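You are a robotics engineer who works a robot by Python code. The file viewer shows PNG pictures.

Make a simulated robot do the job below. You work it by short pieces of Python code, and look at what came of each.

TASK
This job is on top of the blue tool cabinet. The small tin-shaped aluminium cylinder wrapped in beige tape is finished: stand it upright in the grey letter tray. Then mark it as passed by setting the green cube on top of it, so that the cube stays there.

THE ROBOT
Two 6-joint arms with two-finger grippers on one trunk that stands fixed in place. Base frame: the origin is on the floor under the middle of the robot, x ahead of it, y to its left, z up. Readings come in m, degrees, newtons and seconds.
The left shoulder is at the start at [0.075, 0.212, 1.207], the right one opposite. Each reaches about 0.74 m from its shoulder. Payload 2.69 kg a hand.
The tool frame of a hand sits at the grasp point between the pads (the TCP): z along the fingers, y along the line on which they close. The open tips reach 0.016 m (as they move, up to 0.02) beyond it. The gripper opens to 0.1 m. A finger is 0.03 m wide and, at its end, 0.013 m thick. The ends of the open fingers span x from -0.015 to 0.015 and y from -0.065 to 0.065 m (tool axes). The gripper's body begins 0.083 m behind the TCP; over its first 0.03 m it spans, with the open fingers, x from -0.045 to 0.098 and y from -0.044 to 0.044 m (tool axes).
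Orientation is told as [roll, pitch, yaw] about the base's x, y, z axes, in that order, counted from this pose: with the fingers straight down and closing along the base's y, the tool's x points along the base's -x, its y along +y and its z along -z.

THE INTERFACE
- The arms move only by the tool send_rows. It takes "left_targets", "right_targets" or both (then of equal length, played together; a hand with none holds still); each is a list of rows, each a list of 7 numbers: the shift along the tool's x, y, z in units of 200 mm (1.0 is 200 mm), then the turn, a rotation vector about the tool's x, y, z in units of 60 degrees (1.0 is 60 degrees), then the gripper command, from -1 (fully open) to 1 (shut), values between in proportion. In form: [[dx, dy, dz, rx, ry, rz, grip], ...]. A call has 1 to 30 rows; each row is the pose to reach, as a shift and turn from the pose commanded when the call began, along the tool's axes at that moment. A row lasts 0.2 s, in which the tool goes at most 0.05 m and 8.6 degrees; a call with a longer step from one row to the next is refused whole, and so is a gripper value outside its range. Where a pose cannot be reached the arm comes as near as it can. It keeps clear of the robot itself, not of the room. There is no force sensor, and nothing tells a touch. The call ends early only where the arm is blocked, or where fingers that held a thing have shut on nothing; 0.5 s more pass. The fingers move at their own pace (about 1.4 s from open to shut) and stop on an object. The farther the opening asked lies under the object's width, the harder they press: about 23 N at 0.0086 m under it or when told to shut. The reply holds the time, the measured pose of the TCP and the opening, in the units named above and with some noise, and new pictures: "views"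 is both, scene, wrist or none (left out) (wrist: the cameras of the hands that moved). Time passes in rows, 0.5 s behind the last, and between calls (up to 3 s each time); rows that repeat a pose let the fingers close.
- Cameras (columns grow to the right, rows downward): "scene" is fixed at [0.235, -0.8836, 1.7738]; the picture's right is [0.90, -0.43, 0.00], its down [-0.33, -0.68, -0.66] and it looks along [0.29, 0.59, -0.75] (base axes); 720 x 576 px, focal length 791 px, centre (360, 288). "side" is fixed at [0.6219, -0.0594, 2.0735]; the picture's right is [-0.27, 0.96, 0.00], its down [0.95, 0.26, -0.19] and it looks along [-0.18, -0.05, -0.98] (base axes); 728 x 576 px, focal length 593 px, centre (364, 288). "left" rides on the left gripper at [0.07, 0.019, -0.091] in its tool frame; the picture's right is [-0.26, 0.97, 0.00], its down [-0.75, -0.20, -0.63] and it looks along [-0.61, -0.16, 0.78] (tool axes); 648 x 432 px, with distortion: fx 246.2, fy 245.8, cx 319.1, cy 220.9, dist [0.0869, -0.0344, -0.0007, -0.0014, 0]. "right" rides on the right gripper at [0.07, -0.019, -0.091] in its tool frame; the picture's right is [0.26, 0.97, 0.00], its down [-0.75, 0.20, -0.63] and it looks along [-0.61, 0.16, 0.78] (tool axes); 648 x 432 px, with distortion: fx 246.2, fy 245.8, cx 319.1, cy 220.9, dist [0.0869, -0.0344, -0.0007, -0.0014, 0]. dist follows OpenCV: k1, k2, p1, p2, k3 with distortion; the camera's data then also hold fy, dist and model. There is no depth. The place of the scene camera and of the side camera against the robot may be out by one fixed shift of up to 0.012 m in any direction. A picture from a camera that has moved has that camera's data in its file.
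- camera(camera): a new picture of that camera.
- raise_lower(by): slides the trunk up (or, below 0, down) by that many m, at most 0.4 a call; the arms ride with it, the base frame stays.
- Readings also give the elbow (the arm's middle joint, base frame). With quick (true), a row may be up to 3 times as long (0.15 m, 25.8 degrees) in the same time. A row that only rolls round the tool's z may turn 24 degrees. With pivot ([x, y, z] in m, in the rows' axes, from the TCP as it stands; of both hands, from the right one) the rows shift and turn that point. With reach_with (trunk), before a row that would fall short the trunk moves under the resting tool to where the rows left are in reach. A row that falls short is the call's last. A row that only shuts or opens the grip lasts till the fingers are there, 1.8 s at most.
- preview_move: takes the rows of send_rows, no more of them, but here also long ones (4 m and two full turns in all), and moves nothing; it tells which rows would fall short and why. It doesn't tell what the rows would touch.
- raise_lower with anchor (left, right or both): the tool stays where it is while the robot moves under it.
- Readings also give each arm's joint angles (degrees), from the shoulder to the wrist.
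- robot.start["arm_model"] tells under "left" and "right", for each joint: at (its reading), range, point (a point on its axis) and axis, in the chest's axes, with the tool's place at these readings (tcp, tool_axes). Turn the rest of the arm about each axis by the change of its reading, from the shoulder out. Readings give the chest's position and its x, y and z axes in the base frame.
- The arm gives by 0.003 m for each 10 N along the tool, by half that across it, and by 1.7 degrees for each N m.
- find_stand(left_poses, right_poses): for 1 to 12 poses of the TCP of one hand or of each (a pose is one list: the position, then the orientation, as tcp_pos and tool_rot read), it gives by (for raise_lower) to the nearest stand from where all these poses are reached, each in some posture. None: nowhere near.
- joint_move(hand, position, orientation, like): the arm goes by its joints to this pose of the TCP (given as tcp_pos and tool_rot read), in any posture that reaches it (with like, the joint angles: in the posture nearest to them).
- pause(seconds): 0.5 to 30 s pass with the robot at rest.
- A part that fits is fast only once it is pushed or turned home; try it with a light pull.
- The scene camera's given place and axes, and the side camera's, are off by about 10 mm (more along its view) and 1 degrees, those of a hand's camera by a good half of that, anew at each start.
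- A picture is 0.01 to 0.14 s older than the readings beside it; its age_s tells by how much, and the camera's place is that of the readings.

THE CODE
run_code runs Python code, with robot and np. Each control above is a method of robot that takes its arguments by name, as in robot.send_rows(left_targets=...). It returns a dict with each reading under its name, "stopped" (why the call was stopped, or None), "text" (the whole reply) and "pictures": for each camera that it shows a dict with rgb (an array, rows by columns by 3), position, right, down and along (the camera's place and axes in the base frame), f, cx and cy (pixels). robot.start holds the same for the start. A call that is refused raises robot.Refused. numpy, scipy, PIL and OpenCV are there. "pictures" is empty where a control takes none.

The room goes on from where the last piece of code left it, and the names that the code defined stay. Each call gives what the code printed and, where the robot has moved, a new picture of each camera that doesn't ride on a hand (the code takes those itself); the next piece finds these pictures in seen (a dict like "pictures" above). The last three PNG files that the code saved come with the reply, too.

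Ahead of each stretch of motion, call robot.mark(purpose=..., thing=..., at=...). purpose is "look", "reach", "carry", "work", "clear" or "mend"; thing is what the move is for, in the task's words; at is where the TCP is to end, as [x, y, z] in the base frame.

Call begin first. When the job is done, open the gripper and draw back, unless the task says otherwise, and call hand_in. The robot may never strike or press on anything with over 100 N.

Request:
begin()

```text
The code runs in /workdir/runs/start0.
time_s: 0.0
left_tcp_pos: [0.2706, 0.2875, 1.2604]
left_tool_rot: [-0.1, -0.1, 0.0]
left_finger_gap: 0.0999
left_joint angles: [16.5, 142.1, 0.0, 107.1, -35.6, 91.9, -164.8]
left_elbow: [0.0535, 0.387, 1.4347]
right_tcp_pos: [0.2925, -0.4337, 1.2623]
right_tool_rot: [0.0, 0.0, -0.1]
right_finger_gap: 0.1
right_joint angles: [26.3, 128.1, 0.0, 104.7, 133.9, -105.2, 19.9]
right_elbow: [0.0588, -0.4379, 1.3874]
trunk travel left (down, up): [-0.764, 0.176]
chest position: [0.0004, 0.0004, 1.2068]
chest axes: [[1.0, 0.0, -0.0001], [0.0, 1.0, 0.0], [0.0001, 0.0, 1.0]]
at 0 s; pictures: scene, side
```

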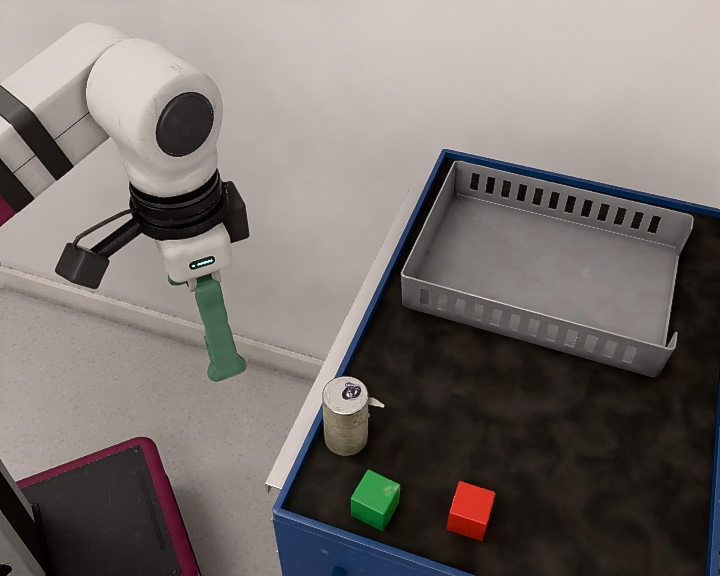

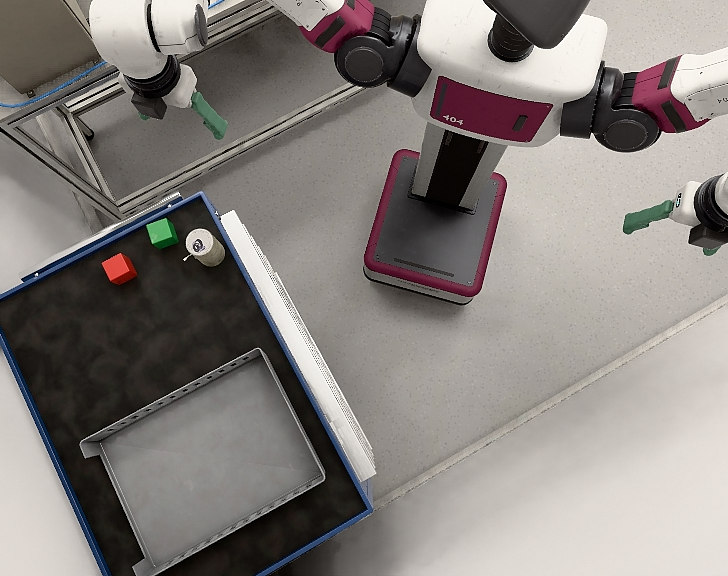

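```python
from PIL import Image
import cv2
print(robot.start.keys())
for k,v in robot.start.items():
    if k not in('pictures','text'): print(k,v)
P=robot.start['pictures']
for c in P:
    print(c,{k:v for k,v in P[c].items() if k!='rgb'})
def crop(p,box,s,name):
    im=Image.fromarray(p['rgb']).crop(box); im=im.resize((im.width*s,im.height*s),Image.BICUBIC); im.save(name)
crop(P['scene'],(300,355,520,555),5,'a.png')
crop(P['side'],(90,190,250,310),7,'b.png')
```

```text
dict_keys(['stopped', 'text', 'time_s', 'left_tcp_pos', 'left_tool_rot', 'left_finger_gap', 'left_joint angles', 'left_elbow', 'right_tcp_pos', 'right_tool_rot', 'right_finger_gap', 'right_joint angles', 'right_elbow', 'trunk travel left (down, up)', 'chest position', 'chest axes', 'pictures', 'arm_model'])
stopped None
time_s 0.0
left_tcp_pos [0.2706, 0.2875, 1.2604]
left_tool_rot [-0.1, -0.1, 0.0]
left_finger_gap 0.0999
left_joint angles [16.5, 142.1, 0.0, 107.1, -35.6, 91.9, -164.8]
left_elbow [0.0535, 0.387, 1.4347]
right_tcp_pos [0.2925, -0.4337, 1.2623]
right_tool_rot [0.0, 0.0, -0.1]
right_finger_gap 0.1
right_joint angles [26.3, 128.1, 0.0, 104.7, 133.9, -105.2, 19.9]
right_elbow [0.0588, -0.4379, 1.3874]
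trunk travel left (down, up) [-0.764, 0.176]
chest position [0.0004, 0.0004, 1.2068]
chest axes [[1.0, 0.0, -0.0001], [0.0, 1.0, 0.0], [0.0001, 0.0, 1.0]]
arm_model {'left': {'at': [16.47, 142.11, 0.0, 107.09, -35.61, 91.91, -164.77], 'range': [[-66.0, 170.0], [-23.0, 147.0], [0.0, 0.0], [2.0, 144.0], [-164.0, 164.0], [-115.0, 115.0], [-172.0, 172.0]], 'point': [[0.0699, 0.1481, 0.0001], [0.0753, 0.2121, 0.0008], [0.0613, 0.2657, 0.067], [0.055, 0.3884, 0.2288], [0.1311, 0.3843, 0.2537], [0.2705, 0.2874, 0.2591], [0.2705, 0.2874, 0.2041]], 'axis': [[0.0, -0.9554, -0.2955], [0.959, -0.0838, 0.2709], [0.0, 0.0, 0.0], [0.2325, 0.7792, -0.582], [-0.9643, 0.2626, -0.0336], [0.2627, 0.9649, -0.0001], [-0.0002, 0.0002, 1.0]], 'slides': [False, False, False, False, False, False, False], 'tcp': [0.2705, 0.2874, 0.0541], 'tool_axes': [[-1.0, 0.0, -0.0002], [0.0, 1.0, -0.0002], [0.0002, -0.0002, -1.0]]}, 'right': {'at': [26.3, 128.06, 0.0, 104.69, 133.94, -105.2, 19.94], 'range': [[-66.0, 170.0], [-23.0, 147.0], [0.0, 0.0], [2.0, 144.0], [-164.0, 164.0], [-115.0, 115.0], [-172.0, 172.0]], 'point': [[0.0699, -0.148, 0.0001], [0.0783, -0.2116, 0.002], [0.0647, -0.2805, 0.0521], [0.0576, -0.4376, 0.1808], [0.128, -0.4332, 0.219], [0.2926, -0.434, 0.2609], [0.2926, -0.434, 0.2059]], 'axis': [[0.0, -0.9553, 0.2956], [-0.8964, -0.131, -0.4234], [0.0, 0.0, 0.0], [-0.4141, 0.5879, 0.6949], [0.9072, 0.3291, 0.2622], [0.341, -0.9401, 0.0], [0.0, 0.0, -1.0]], 'slides': [False, False, False, False, False, False, False], 'tcp': [0.2926, -0.434, 0.0559], 'tool_axes': [[-1.0, 0.0001, 0.0], [0.0001, 1.0, 0.0], [0.0, 0.0, -1.0]]}}
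scene {'position': array([ 0.235 , -0.8836,  1.7738]), 'right': array([ 0.9012, -0.4334,  0.    ]), 'down': array([-0.3261, -0.6782, -0.6585]), 'along': array([ 0.2854,  0.5935, -0.7526]), 'f': 791.3, 'cx': 360.0, 'cy': 288.0, 'age_s': 0.036}
right {'position': array([ 0.2219, -0.455 ,  1.3534]), 'right': array([-2.581e-01,  9.661e-01,  3.000e-04]), 'down': array([0.7508, 0.2004, 0.6292]), 'along': array([ 0.6079,  0.1626, -0.7772]), 'f': 246.2, 'cx': 319.1, 'cy': 220.9, 'fy': 245.8, 'dist': array([ 0.0869, -0.0344, -0.0007, -0.0014,  0.    ]), 'model': 'radial', 'age_s': 0.016}
left {'position': array([0.2016, 0.3051, 1.353 ]), 'right': array([ 0.2588,  0.9659, -0.0014]), 'down': array([ 0.7511, -0.2004,  0.6291]), 'along': array([ 0.6073, -0.1639, -0.7774]), 'f': 246.2, 'cx': 319.1, 'cy': 220.9, 'fy': 245.8, 'dist': array([ 0.0869, -0.0344, -0.0007, -0.0014,  0.    ]), 'model': 'radial', 'age_s': 0.033}
side {'position': array([ 0.6219, -0.0594,  2.0735]), 'right': array([-0.2693,  0.9631,  0.    ]), 'down': array([ 0.9453,  0.2643, -0.1912]), 'along': array([-0.1842, -0.0515, -0.9815]), 'f': 592.8, 'cx': 364.0, 'cy': 288.0, 'age_s': 0.031}
at 0 s; pictures: a.png, b.png
```

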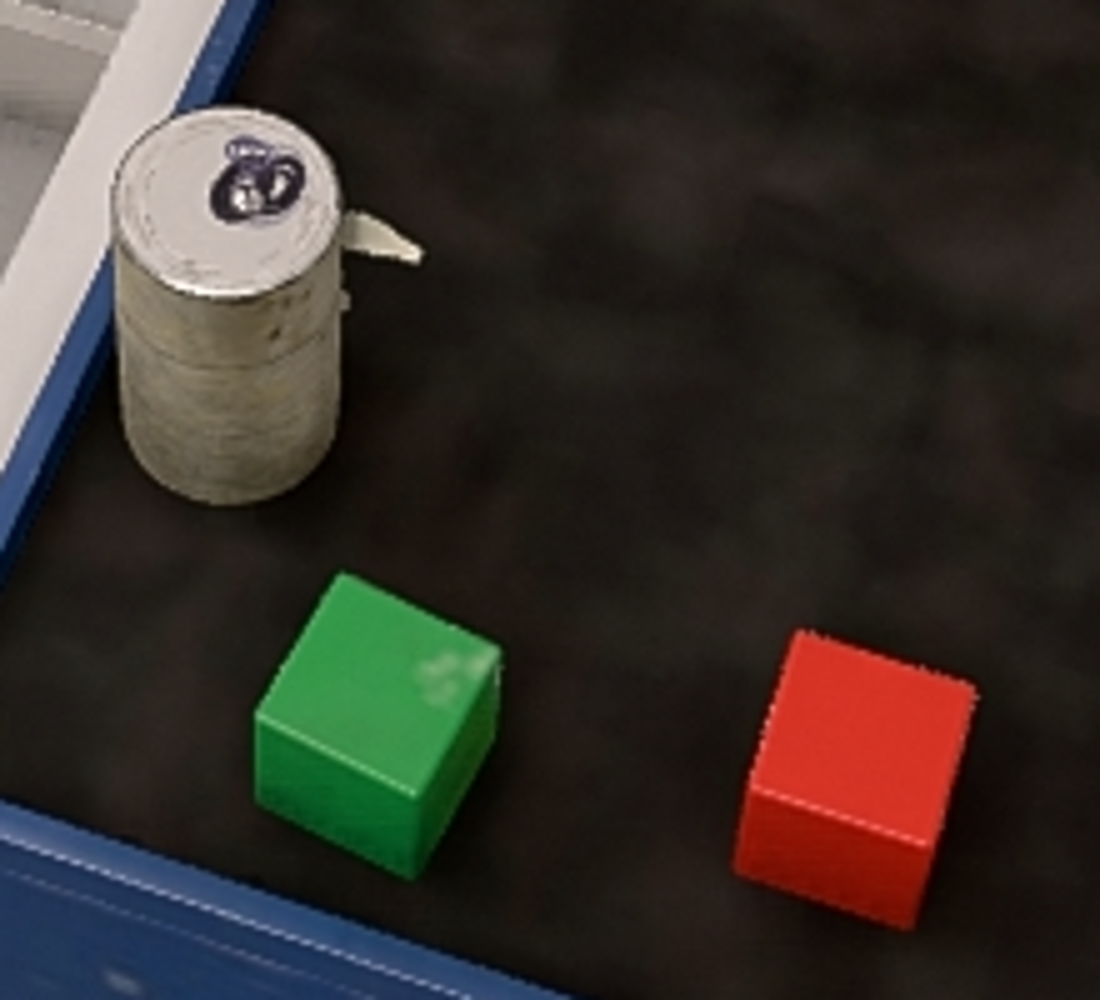

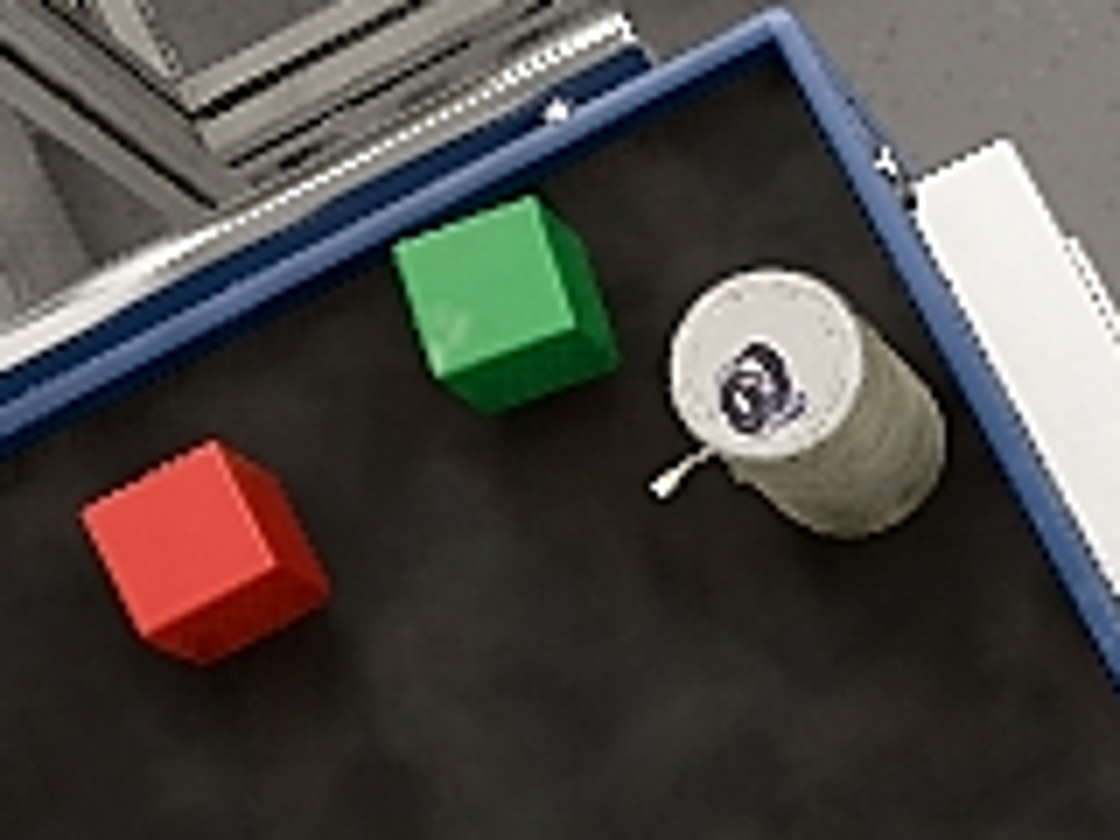

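```python
def ray(p,u,v):
    if 'dist' in p:
        K=np.array([[p['f'],0,p['cx']],[0,p['fy'],p['cy']],[0,0,1]])
        x,y=cv2.undistortPoints(np.array([[[u,v]]],float),K,np.array(p['dist']))[0,0]
    else:
        x,y=(u-p['cx'])/p['f'],(v-p['cy'])/p['f']
    d=p['along']+x*p['right']+y*p['down']; return np.array(p['position']),d/np.linalg.norm(d)
def tri(obs):
    A=np.zeros((3,3));b=np.zeros(3);R=[ray(*o) for o in obs]
    for o,d in R:
        M=np.eye(3)-np.outer(d,d);A+=M;b+=M@o
    X=np.linalg.solve(A,b)
    return X,[np.linalg.norm(np.cross(X-o,d)) for o,d in R]
def onz(p,u,v,z):
    o,d=ray(p,u,v);return o+d*(z-o[2])/d[2]
def proj(p,X):
    X=np.atleast_2d(X)-p['position']
    Xc=np.c_[X@p['right'],X@p['down'],X@p['along']]
    K=np.array([[p['f'],0,p['cx']],[0,p.get('fy',p['f']),p['cy']],[0,0,1]])
    return cv2.projectPoints(Xc,np.zeros(3),np.zeros(3),K,np.array(p.get('dist',np.zeros(5)),float))[0][:,0]
np.set_printoptions(precision=4,suppress=True)
sc=lambda x,y:(P['scene'],300+x/5,355+y/5)
si=lambda x,y:(P['side'],90+x/7,190+y/7)
pts={'cyltop':[sc(227,200),si(767,362)],'tab':[sc(422,257),si(657,492)],
'g1':[sc(343,572),si(577,328)],'g2':[sc(502,648),si(440,377)],'g3':[sc(415,795),si(392,245)],'g4':[sc(255,713),si(532,196)],
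'r1':[sc(800,630),si(277,563)],'r2':[sc(978,688),si(143,635)],'r3':[sc(932,846),si(80,513)],'r4':[sc(752,787),si(213,439)],
'cab':[(P['scene'],275,511),si(780,12)],'cab2':[(P['scene'],444,150),(P['side'],372,511)],
't1':[(P['scene'],402,273),(P['side'],261,348)],'t2':[(P['scene'],456,161),(P['side'],325,478)],
't3':[(P['scene'],692,215),(P['side'],136,573)],'t4':[(P['scene'],672,349),(P['side'],80,443)]}
for k,o in pts.items(): print(k,*tri(o))
Image.fromarray(P['right']['rgb']).resize((1296,864),Image.BICUBIC).save('a.png')
crop(P['scene'],(380,130,720,400),4,'b.png')
crop(P['side'],(60,330,390,576),4,'c.png')
```

```text
cyltop [ 0.4289 -0.429   1.0276] [np.float64(0.005904506884221089), np.float64(0.005904506884221135)]
tab [ 0.4669 -0.4518  1.0104] [np.float64(0.00582265132556766), np.float64(0.005822651325567769)]
g1 [ 0.4241 -0.4995  0.9781] [np.float64(0.005628747201967094), np.float64(0.005628747201967135)]
g2 [ 0.4473 -0.5312  0.978 ] [np.float64(0.005746699278272141), np.float64(0.0057466992782720236)]
g3 [ 0.415  -0.5549  0.9803] [np.float64(0.004747592818564132), np.float64(0.004747592818564236)]
g4 [ 0.3919 -0.5227  0.9801] [np.float64(0.0052508287154241755), np.float64(0.005250828715424016)]
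r1 [ 0.5082 -0.5562  0.9787] [np.float64(0.005668259134138692), np.float64(0.00566825913413878)]
r2 [ 0.5364 -0.5847  0.9779] [np.float64(0.005580403653338472), np.float64(0.00558040365333873)]
r3 [ 0.5087 -0.612   0.9788] [np.float64(0.004796604991466728), np.float64(0.0047966049914667805)]
r4 [ 0.4802 -0.5841  0.9798] [np.float64(0.005367185000786223), np.float64(0.005367185000786261)]
cab [ 0.3149 -0.486   0.9483] [np.float64(0.005765515142595491), np.float64(0.005765515142595429)]
cab2 [0.8107 0.0038 0.926 ] [np.float64(0.006778820694160872), np.float64(0.006778820694160868)]
t1 [ 0.5838 -0.2692  0.9983] [np.float64(0.007534997908148856), np.float64(0.007534997908148586)]
t2 [ 0.7699 -0.094   0.9901] [np.float64(0.006969173148651445), np.float64(0.0069691731486512315)]
t3 [ 0.9985 -0.356   1.006 ] [np.float64(0.0053809241104217755), np.float64(0.005380924110421693)]
t4 [ 0.8253 -0.5247  0.998 ] [np.float64(0.0038628727064879435), np.float64(0.003862872706487923)]
at 0 s; pictures: a.png, b.png, c.png
```

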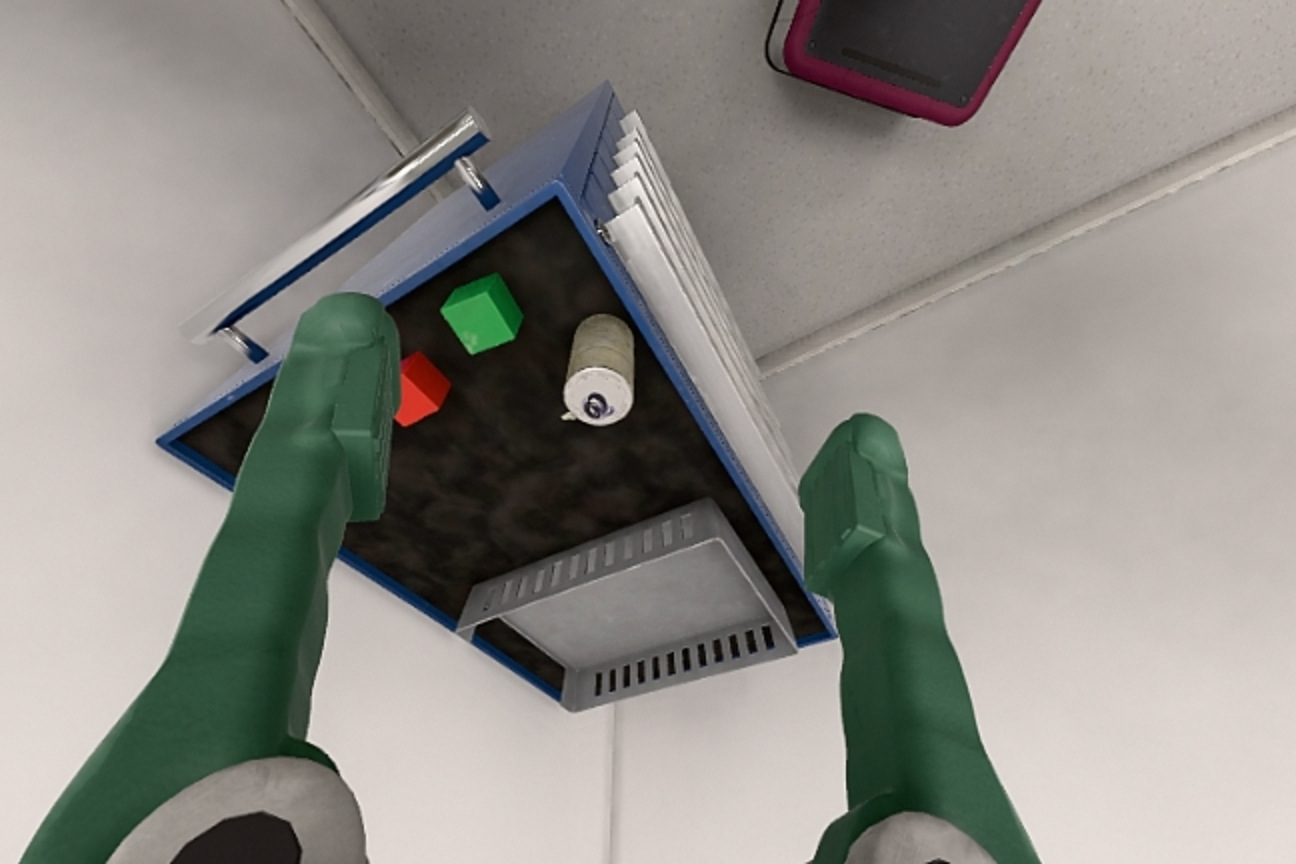

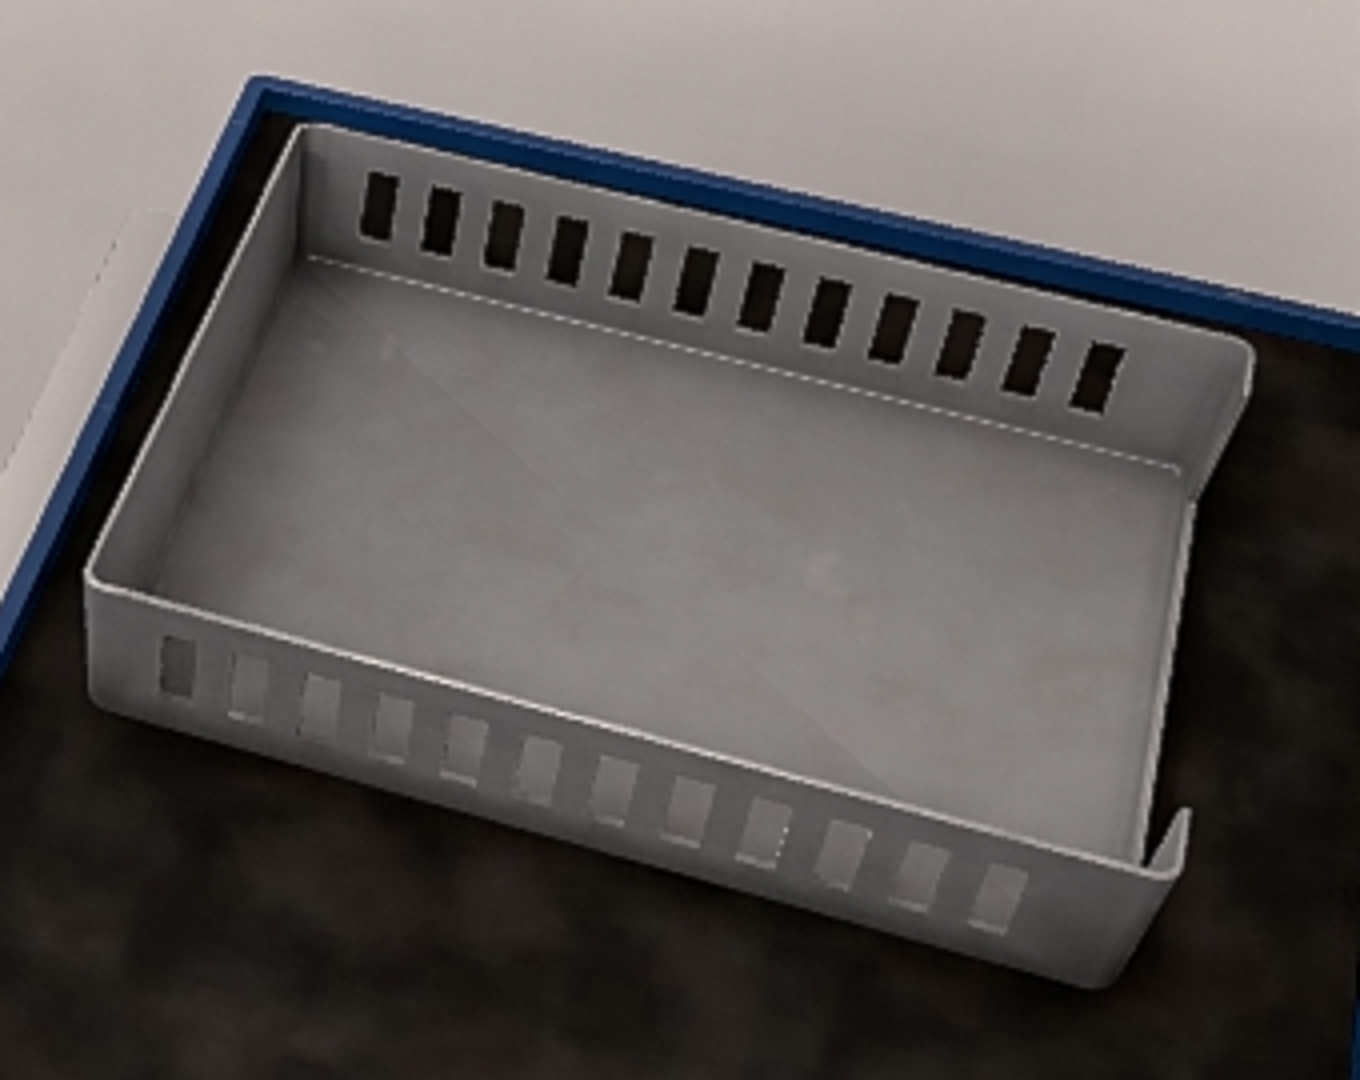

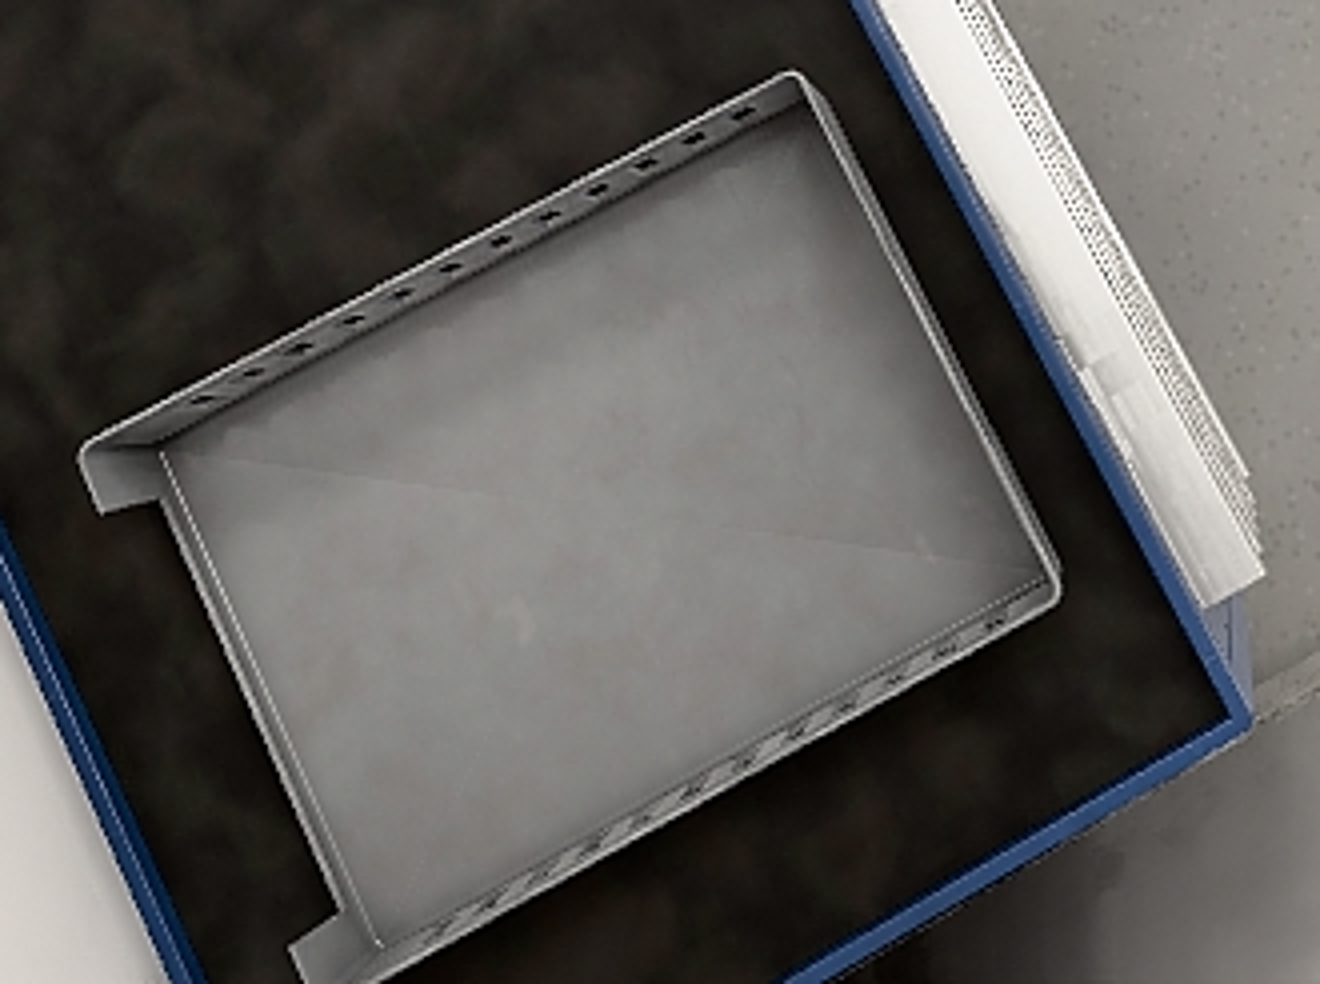

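```python
from scipy.spatial.transform import Rotation as Rot, Slerp
R0=np.diag([-1.,1,-1])
def Rm(rpy): return Rot.from_euler('xyz',rpy,degrees=True).as_matrix()@R0
print(Rm([0,-30,-31]))
for t in (20,25,30,35):
  for x in (0.67,0.69,0.71):
    r=robot.find_stand(right_poses=[[x,-0.275,1.01,0,-t,-6],[x,-0.275,1.10,0,-t,-6],[0.429,-0.429,1.005,0,-t,-31],[0.42,-0.527,0.962,0,-t,-54]])
    print(t,x,r['text'][:200])
crop(P['right'],(180,80,340,230),7,'a.png')
crop(P['right'],(215,235,425,365),6,'b.png')
im=cv2.resize(P['scene']['rgb'][150:400,40:290].copy(),None,fx=4,fy=4,interpolation=cv2.INTER_CUBIC)
T=np.array(robot.start['right_tcp_pos']);R=Rm(robot.start['right_tool_rot'])
for q in [[0,0,0],[0.015,-0.065,0.016],[-0.015,-0.065,0.016],[0.015,0.05,0.016],[-0.015,0.05,0.016],[0.07,-0.019,-0.091],[0.098,-0.044,-0.083],[0.098,0,-0.083],[0.098,-0.044,-0.113],[0,0,-0.205]]:
    u=proj(P['scene'],T+R@q)[0]; cv2.circle(im,(int((u[0]-40)*4),int((u[1]-150)*4)),4,(255,0,0),-1)
Image.fromarray(im).save('c.png')
```

```text
[[-0.7423  0.515   0.4286]
 [ 0.446   0.8572 -0.2575]
 [-0.5     0.     -0.866 ]]
20 0.67 by: None
20 0.69 by: None
20 0.71 by: None
25 0.67 by: None
25 0.69 by: None
25 0.71 by: None
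30 0.67 by: 0.0
30 0.69 by: None
30 0.71 by: None
35 0.67 by: 0.0
35 0.69 by: 0.0
35 0.71 by: None
at 0 s; pictures: scene, side, a.png, b.png, c.png
```

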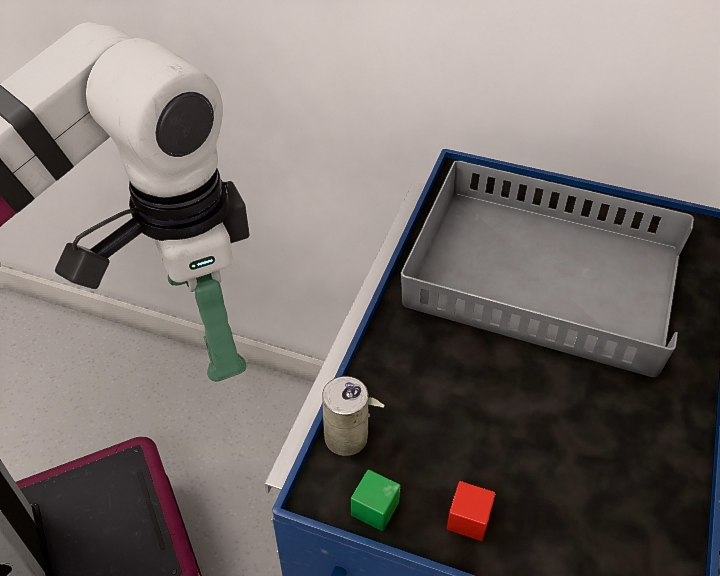

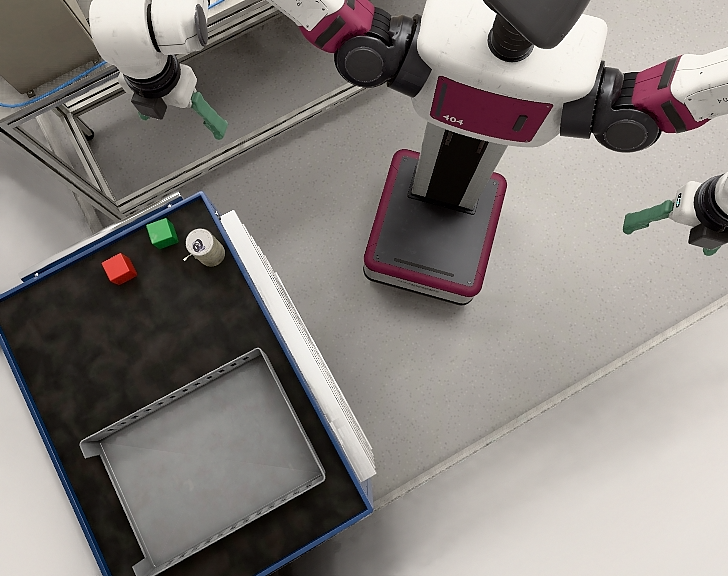

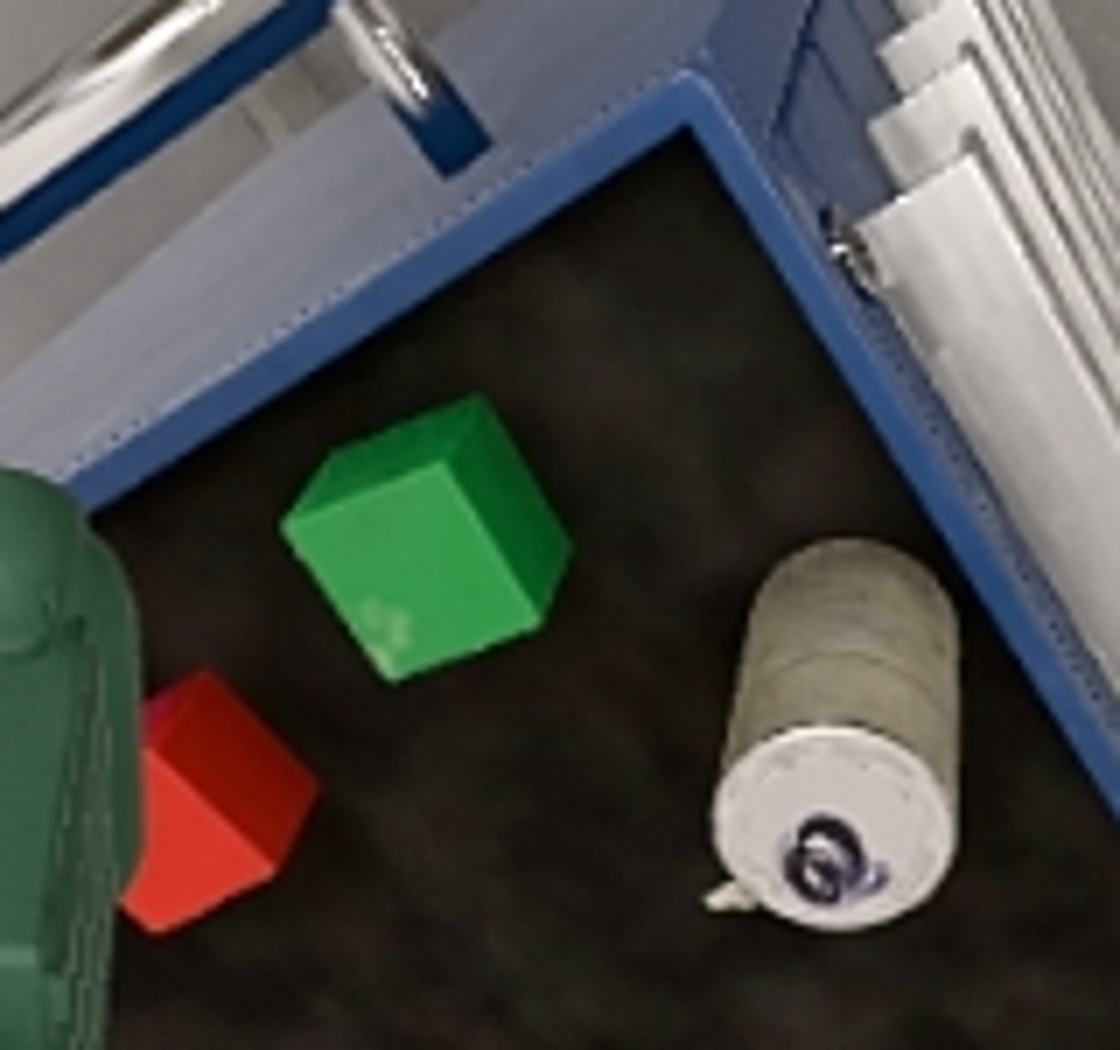

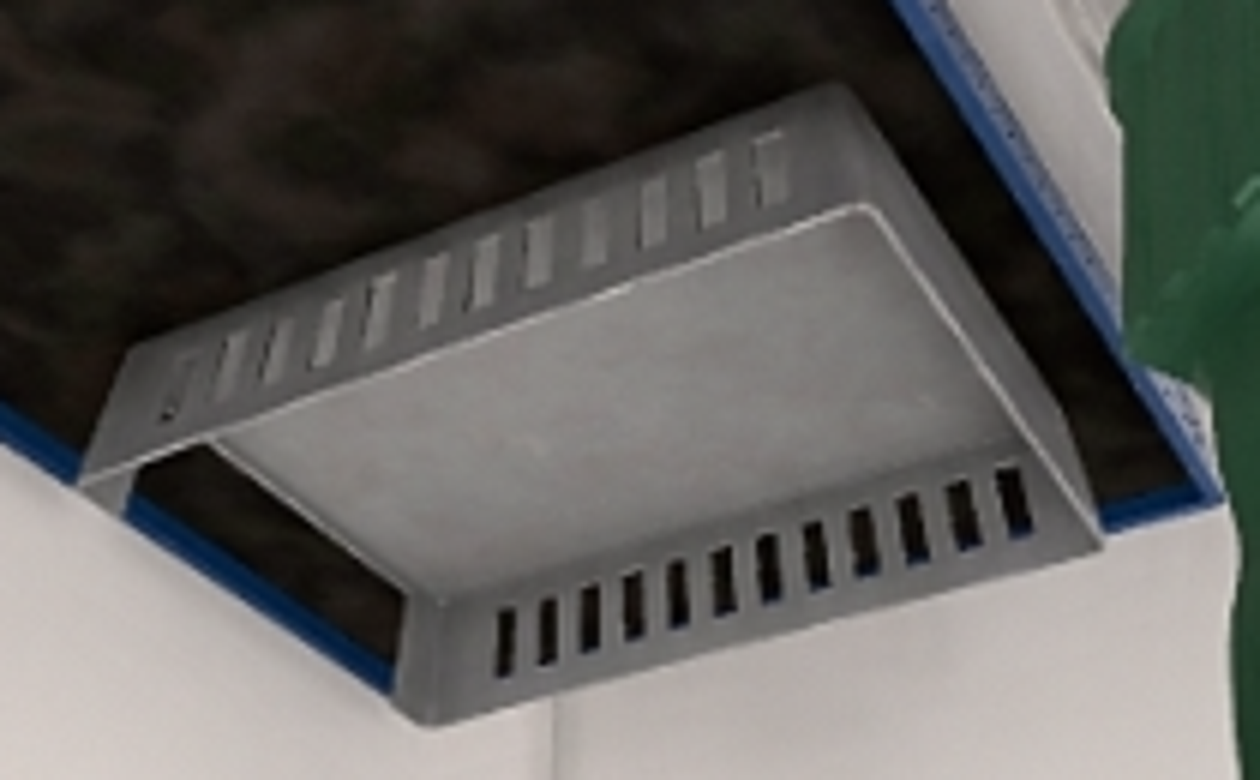

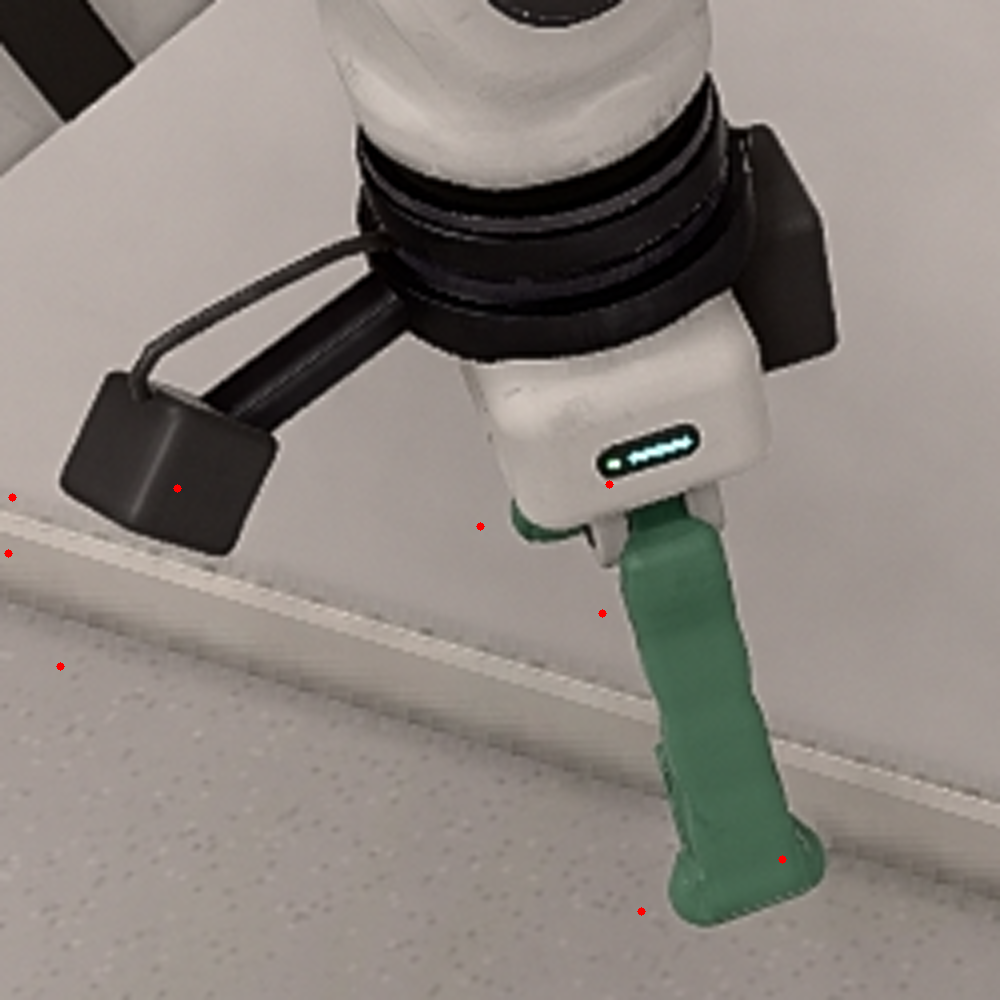

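```python
from scipy.optimize import least_squares
for c in P: P[c]['name']=c
def ob(p,x0,y0,s): return lambda x,y:(p,x0+x/s-0.5,y0+y/s-0.5)
sc=ob(P['scene'],300,355,5);si=ob(P['side'],90,190,7);h0=ob(P['right'],180,80,7)
sc2=ob(P['scene'],380,130,4);si2=ob(P['side'],60,330,4);h02=ob(P['right'],215,235,6)
pts={'cyltop':[sc(227,200),si(767,362),h0(835,828)],'tab':[sc(422,257),si(657,492),h0(706,904)],
'g1':[sc(343,572),si(577,328),h0(541,625)],'g2':[sc(502,648),si(440,377),h0(392,686)],'g3':[sc(415,795),si(392,245),h0(280,526)],'g4':[sc(255,713),si(532,196),h0(443,461)],
'g4b':[sc(257,803),h0(480,394)],'g1b':[si(620,362),h0(574,545)],
'r1':[sc(800,630),si(277,563),h0(274,873)],'r2':[sc(978,688),si(143,635),h0(157,937)],'r3':[sc(932,846),si(80,513)],'r4':[sc(752,787),si(213,439)],
'r4b':[sc(735,868),h0(206,668)],'r1b':[si(331,595),h0(320,785)],
'cab':[(P['scene'],273,510),si(780,8),h0(692,68)],'cab2':[sc2(252,75),si2(1252,724),h02(1226,499)],
't1':[sc2(89,575),si2(795,73),h02(866,206)],'t2':[sc2(303,126),si2(1058,596),h02(1102,547)],
't4':[sc2(1176,875),si2(82,452),h02(80,487)],'t5':[sc2(1187,808),si2(103,513)],'t6':[sc2(1247,390),si2(291,948)],
'spot':[sc2(825,573),si2(525,625)],'spot2':[sc2(388,347),si2(924,548)],'fl':[sc2(1180,469),si2(381,946),h02(442,600)]}
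known=[]  # (obs, X, sigma px)
f0=ob(P['scene'],40,150,4)
known.append((f0(762,905),T+R@np.array([0,-0.062,0.015]),3))
def corr(p,c):
    d=c[p['name']]
    A=np.c_[p['right'],p['down'],p['along']]
    A2=A@Rot.from_rotvec(d[3:]).as_matrix()
    q=dict(p);q['position']=p['position']+A@d[:3];q['right'],q['down'],q['along']=A2.T
    return q
names=['scene','side','right']
level=[['g1','g2','g3','g4','r1','r2','r3','r4'],['g4b','g1b','r4b','r1b'],['cab','cab2'],['t1','t2','t4','t5','t6'],['spot','spot2']]
def BA(show=True):
    global C,X
    keys=list(pts)
    x0=np.r_[np.zeros(18),np.concatenate([tri(pts[k])[0] for k in keys])]
    def un(x): return {n:x[6*i:6*i+6] for i,n in enumerate(names)},{k:x[18+3*i:21+3*i] for i,k in enumerate(keys)}
    def f(x):
        c,X=un(x);r=[];cache={}
        def cc(p):
            if id(p) not in cache: cache[id(p)]=corr(p,c)
            return cache[id(p)]
        for k in keys:
            for p,u,v in pts[k]: r+=list((proj(cc(p),X[k])[0]-[u,v])/0.6)
        for (p,u,v),Y,s in known: r+=list((proj(cc(p),Y)[0]-[u,v])/s)
        for n in names:
            s=(0.004,0.4) if n=='right' else (0.009,0.7)
            r+=list(c[n][:3]/s[0])+list(np.degrees(c[n][3:])/s[1])
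        for L in level:
            z=np.array([X[k][2] for k in L]); r+=list((z-z.mean())/0.0005)
        return np.array(r)
    s=least_squares(f,x0,x_scale=0.01,loss='soft_l1',f_scale=2)
    C,X=un(s.x);sd=np.sqrt(np.diag(np.linalg.inv(s.jac.T@s.jac)));_,S=un(sd)
    if show:
        print('cost',s.cost,len(s.fun))
        for n in names: print(n,C[n][:3],np.degrees(C[n][3:]))
        for k in keys: print(k,X[k],S[k],np.round([np.linalg.norm(proj(corr(p,C),X[k])[0]-[u,v]) for p,u,v in pts[k]],1))
BA()
cur={'p':np.array(robot.start['right_tcp_pos']),'R':Rm(robot.start['right_tool_rot']),'g':-1.}
def gap2g(w): return 1-2*w/0.1
def rows_for(poses):
    out=[]
    for p,R_,g in poses:
        d=cur['R'].T@(p-cur['p'])/0.2; rv=Rot.from_matrix(cur['R'].T@R_).as_rotvec(degrees=True)/60
        out.append([float(a) for a in (*d,*rv,g)])
    return out
def path(ctrl,R1,g1,n,r0=0,r1=1):
    from math import comb
    cp=[cur['p']]+[np.array(c,float) for c in ctrl];m=len(cp)-1
    tt=np.linspace(0,1,400);B=sum(comb(m,i)*((1-tt)**(m-i)*tt**i)[:,None]*cp[i] for i in range(m+1))
    L=np.r_[0,np.cumsum(np.linalg.norm(np.diff(B,axis=0),axis=1))];L=L/max(L[-1],1e-9)
    sl=Slerp([0,1],Rot.from_matrix([cur['R'],R1]));out=[]
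    for i in range(1,n+1):
        t=i/n;s=0.35*t+0.65*(3*t*t-2*t**3)
        p=np.array([np.interp(s,L,B[:,j]) for j in range(3)]);a=float(np.clip((s-r0)/(r1-r0),0,1))
        out.append((p,sl(a).as_matrix(),cur['g']+(g1-cur['g'])*min(1,t*1.4)))
    return out
def go(poses,views='both'):
    r=robot.send_rows(right_targets=rows_for(poses),views=views)
    cur['p'],cur['R'],cur['g']=poses[-1]
    for c in r['pictures']: r['pictures'][c]['name']=c
    print(r['stopped'],r['right_tcp_pos'],r['right_tool_rot'],r['right_finger_gap'],r['right_joint angles'],r['chest position'],'cmd',cur['p'])
    return r
Rc=Rm([0,-33,-31]);G=X['cyltop']-[0,0,0.022]
pre=G-0.085*Rc[:,2]
ps=path([pre-0.06*Rc[:,2]],Rc,-1,10)
print(pre);print(robot.preview_move(right_targets=rows_for(ps+[(G,Rc,-1),(G+[0.02,0,0.1],Rc,-1),(np.array([0.675,-0.272,1.10]),Rm([0,-33,-6]),-1),(np.array([0.675,-0.272,1.0]),Rm([0,-33,-6]),-1),(np.array([0.42,-0.527,1.1]),Rm([0,-33,-54]),-1),(np.array([0.42,-0.527,0.965]),Rm([0,-33,-54]),-1)]))['text'])
```

```text
cost 14.917750515407178 165
scene [-0.0082  0.0058 -0.0064] [ 1.2122 -0.1255 -0.3869]
side [-0.0008 -0.0076  0.0005] [-0.1965 -0.3404  0.0961]
right [0.0013 0.0009 0.0013] [-0.1001  0.2929  0.2603]
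cyltop [ 0.4251 -0.428   1.0509] [0.0027 0.0032 0.0049] [0.2 0.1 0.1]
tab [ 0.4626 -0.4504  1.0353] [0.0029 0.0032 0.0051] [0.1 0.3 0.3]
g1 [ 0.4207 -0.4976  1.0037] [0.0027 0.0031 0.0053] [0.2 0.3 0. ]
g2 [ 0.4438 -0.5284  1.0037] [0.0028 0.0031 0.0053] [0.5 0.4 0.5]
g3 [ 0.4117 -0.5518  1.0039] [0.0027 0.003  0.0053] [0.4 0.5 0.2]
g4 [ 0.389  -0.5203  1.0038] [0.0025 0.003  0.0053] [0.2 0.2 0.2]
g4b [ 0.3889 -0.5211  0.965 ] [0.0026 0.0031 0.0057] [0.3 0.3]
g1b [ 0.4197 -0.4974  0.9651] [0.0028 0.0032 0.0057] [0.3 0.2]
r1 [ 0.5037 -0.5526  1.0038] [0.0032 0.0032 0.0053] [0.1 0.3 0.2]
r2 [ 0.5314 -0.5803  1.0037] [0.0034 0.0033 0.0053] [0.3 0.3 0.4]
r3 [ 0.5037 -0.6074  1.0038] [0.0033 0.0033 0.0053] [0.2 0.3]
r4 [ 0.4761 -0.5801  1.0039] [0.0031 0.0032 0.0053] [0.2 0.3]
r4b [ 0.4761 -0.5796  0.9651] [0.0031 0.0032 0.0057] [0.2 0.2]
r1b [ 0.5036 -0.5527  0.9651] [0.0033 0.0033 0.0057] [0.1 0.1]
cab [ 0.3121 -0.4841  0.9731] [0.0024 0.003  0.0057] [0.8 0.4 0.8]
cab2 [ 0.7943 -0.0036  0.9729] [0.006  0.0067 0.0057] [0.3 0.3 0.3]
t1 [ 0.5773 -0.273   1.0285] [0.0037 0.0043 0.0051] [0.4 0.1 0.4]
t2 [ 0.7577 -0.0996  1.0282] [0.0054 0.0058 0.0052] [0.6 0.5 0.4]
t4 [ 0.8148 -0.5197  1.0283] [0.0055 0.0042 0.0052] [0.5 0.4 0.5]
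t5 [ 0.8354 -0.5013  1.0284] [0.0056 0.0043 0.0052] [0.1 0.2]
t6 [ 0.9777 -0.3646  1.0286] [0.0069 0.0052 0.0052] [0.5 0.4]
spot [ 0.8432 -0.329   0.9655] [0.0059 0.0049 0.0058] [0.5 0.5]
spot2 [ 0.7633 -0.1645  0.9659] [0.0054 0.0055 0.0058] [0.6 0.5]
fl [ 0.9866 -0.3451  0.9704] [0.0071 0.0054 0.006 ] [0.2 0.4 0.4]
[ 0.3854 -0.4042  1.1002]
right hand would fall short: row 2, 3, 4, 5, 6, 7, 8, 9, 10, 11, 12, 13, 14, 15 (row 2: the arm can't take that pose from this posture; short by 0.011 m and 4.0 degrees; another posture of the arm reaches the last pose; with reach_with the robot looks for a place from which the rows are in reach)
at 0 s; pictures: scene, side
```

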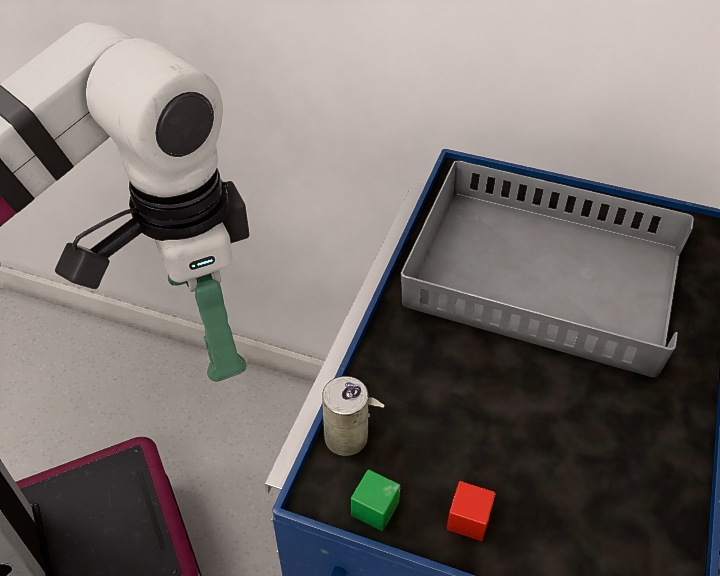

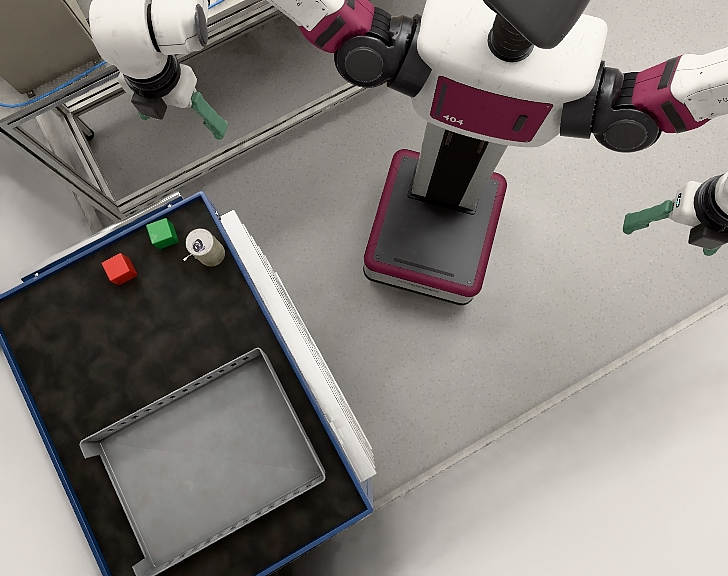

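```python
M=robot.start['arm_model']['right'];q0=np.array(M['at']);lim=np.array(M['range'])
PT=np.array(M['point']);AX=np.array(M['axis']);idx=[0,1,3,4,5,6]
def fk(q,cz=1.2068,full=False):
    R_=np.eye(3);t=np.zeros(3);J=[]
    for i in idx:
        J.append(R_@PT[i]+t+[0.0004,0.0004,cz])
        Ri=Rot.from_rotvec(AX[i]/np.linalg.norm(AX[i])*np.radians(q[i]-q0[i])).as_matrix()
        t=t+R_@(PT[i]-Ri@PT[i]);R_=R_@Ri
    p=R_@np.array(M['tcp'])+t+[0.0004,0.0004,cz];Rt=R_@np.array(M['tool_axes']).T
    return (p,Rt,np.array(J)) if full else (p,Rt)
def ik(p,R_,qs,cz=1.2068,bounds=False):
    def f(x):
        q=np.zeros(7);q[idx]=x;a,b=fk(q,cz);return np.r_[a-p,0.2*Rot.from_matrix(b.T@R_).as_rotvec()]
    s=least_squares(f,np.array(qs,float)[idx],**({'bounds':(lim[idx,0],lim[idx,1])} if bounds else {'method':'lm'}),max_nfev=300)
    q=np.zeros(7);q[idx]=s.x;return q,np.linalg.norm(s.fun)
def allik(p,R_,cz=1.2068):
    out=[];rng=np.random.default_rng(0)
    for i in range(25):
        q,e=ik(np.array(p),R_,rng.uniform(lim[:,0],lim[:,1]),cz)
        q=(q+180)%360-180
        if e<1e-4 and q[3]>0 and not any(np.abs(q-o).max()<1 for o in out): out.append(q)
    return out
q=q0
for p,R_,g in ps:
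    q,e=ik(p,R_,q);print(p,q.round(0),round(e,4))
for nm,p,rpy in [('start',cur['p'],[0,0,0]),('pre',pre,[0,-33,-31]),('G',G,[0,-33,-31]),('place',[0.67,-0.275,1.03],[0,-33,-6]),('placehi',[0.67,-0.275,1.12],[0,-33,-6]),('cube',[0.416,-0.525,0.99],[0,-33,-54])]:
    print(nm)
    for q in allik(p,Rm(rpy)): print('  ',q.round(0),bool(np.all((q>=lim[:,0])&(q<=lim[:,1]))),fk(q,full=True)[2][2])
```

```text
[ 0.296  -0.4312  1.2564] [  35.  119.    0.  108.  129. -111.   30.] 0.0015
[ 0.3014 -0.4273  1.2469] [  34.  119.    0.  111.  128. -108.   33.] 0.0071
[ 0.3084 -0.4223  1.2349] [  33.  119.    0.  115.  125. -104.   39.] 0.0134
[ 0.3164 -0.4166  1.2211] [ 31. 119.   0. 120. 122. -99.  46.] 0.0195
[ 0.325  -0.4105  1.2064] [ 30. 119.   0. 126. 117. -94.  54.] 0.0242
[ 0.3335 -0.4044  1.1918] [ 28. 118.   0. 132. 111. -90.  64.] 0.0269
[ 0.3415 -0.3987  1.178 ] [ 26. 116.   0. 138. 104. -88.  74.] 0.0272
[ 0.3485 -0.3937  1.1659] [ 24. 113.   0. 143.  96. -88.  83.] 0.0254
[ 0.354  -0.3898  1.1565] [ 21. 110.   0. 147.  89. -89.  90.] 0.0224
[ 0.3574 -0.3873  1.1505] [ 20. 108.   0. 149.  84. -90.  94.] 0.0196
start
   [  44.  111.    0.  107.  128. -122.   34.] False [ 0.0914 -0.4752  1.3269]
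   [  53.   95.    0.   81.  -86.  141. -172.] False [ 0.1522 -0.4823  1.2823]
   [  27.  127.    0.  105.  134. -106.   21.] True [ 0.0585 -0.4398  1.3844]
   [ 19. 122.   0.  80. -61. 113. 177.] False [ 0.0795 -0.4551  1.3632]
pre
   [   4.  113.    0.  119.  -98.   67. -113.] True [ 0.097  -0.4751  1.3231]
G
   [  10.   61.    0.  134.   42. -105.   64.] True [ 0.1361 -0.4605  1.0742]
   [  12.   81.    0.  112. -121.   85. -125.] True [ 0.1276 -0.4934  1.1716]
   [-37. 133.   0. 130.  40. -37. 118.] True [ 0.1553 -0.4349  1.3652]
   [-39. 148.   0. 106. -93.  18. -99.] False [ 0.1985 -0.3799  1.3984]
place
   [  58.   31.    0.   58. -156.   85. -174.] False [ 0.3383 -0.3108  1.1171]
   [ -73. -174.    0.   54.   33.   26.  152.] False [ 0.3294 -0.2454  1.292 ]
   [ -75. -162.    0.   37. -161.  -36.   -1.] False [ 0.3371 -0.1904  1.2638]
   [ 57.  16.   0.  67.  10. -91.  15.] True [ 0.3434 -0.2427  1.0878]
placehi
   [  69.   34.    0.   56. -155.   94. -174.] False [ 0.3545 -0.3102  1.1733]
   [ -65. -178.    0.   47.   20.   40.  163.] False [ 0.3161 -0.2524  1.3288]
   [ -67. -165.    0.   34. -164.  -47.    1.] False [ 0.3278 -0.1934  1.3056]
   [  68.   20.    0.   66.   14. -101.   16.] True [ 0.3645 -0.2451  1.1436]
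cube
   [   8.   79.    0.   96. -129.   83. -118.] True [ 0.1189 -0.4927  1.1582]
   [-56. 146.   0.  88. -79.  19. -99.] True [ 0.2205 -0.3983  1.3572]
   [  6.  61.   0. 116.  33. -99.  72.] True [ 0.1215 -0.4629  1.0729]
   [-53. 138.   0. 113.  44. -30. 135.] True [ 0.1892 -0.4262  1.3504]
at 0 s; pictures: none, as the robot has not moved
```

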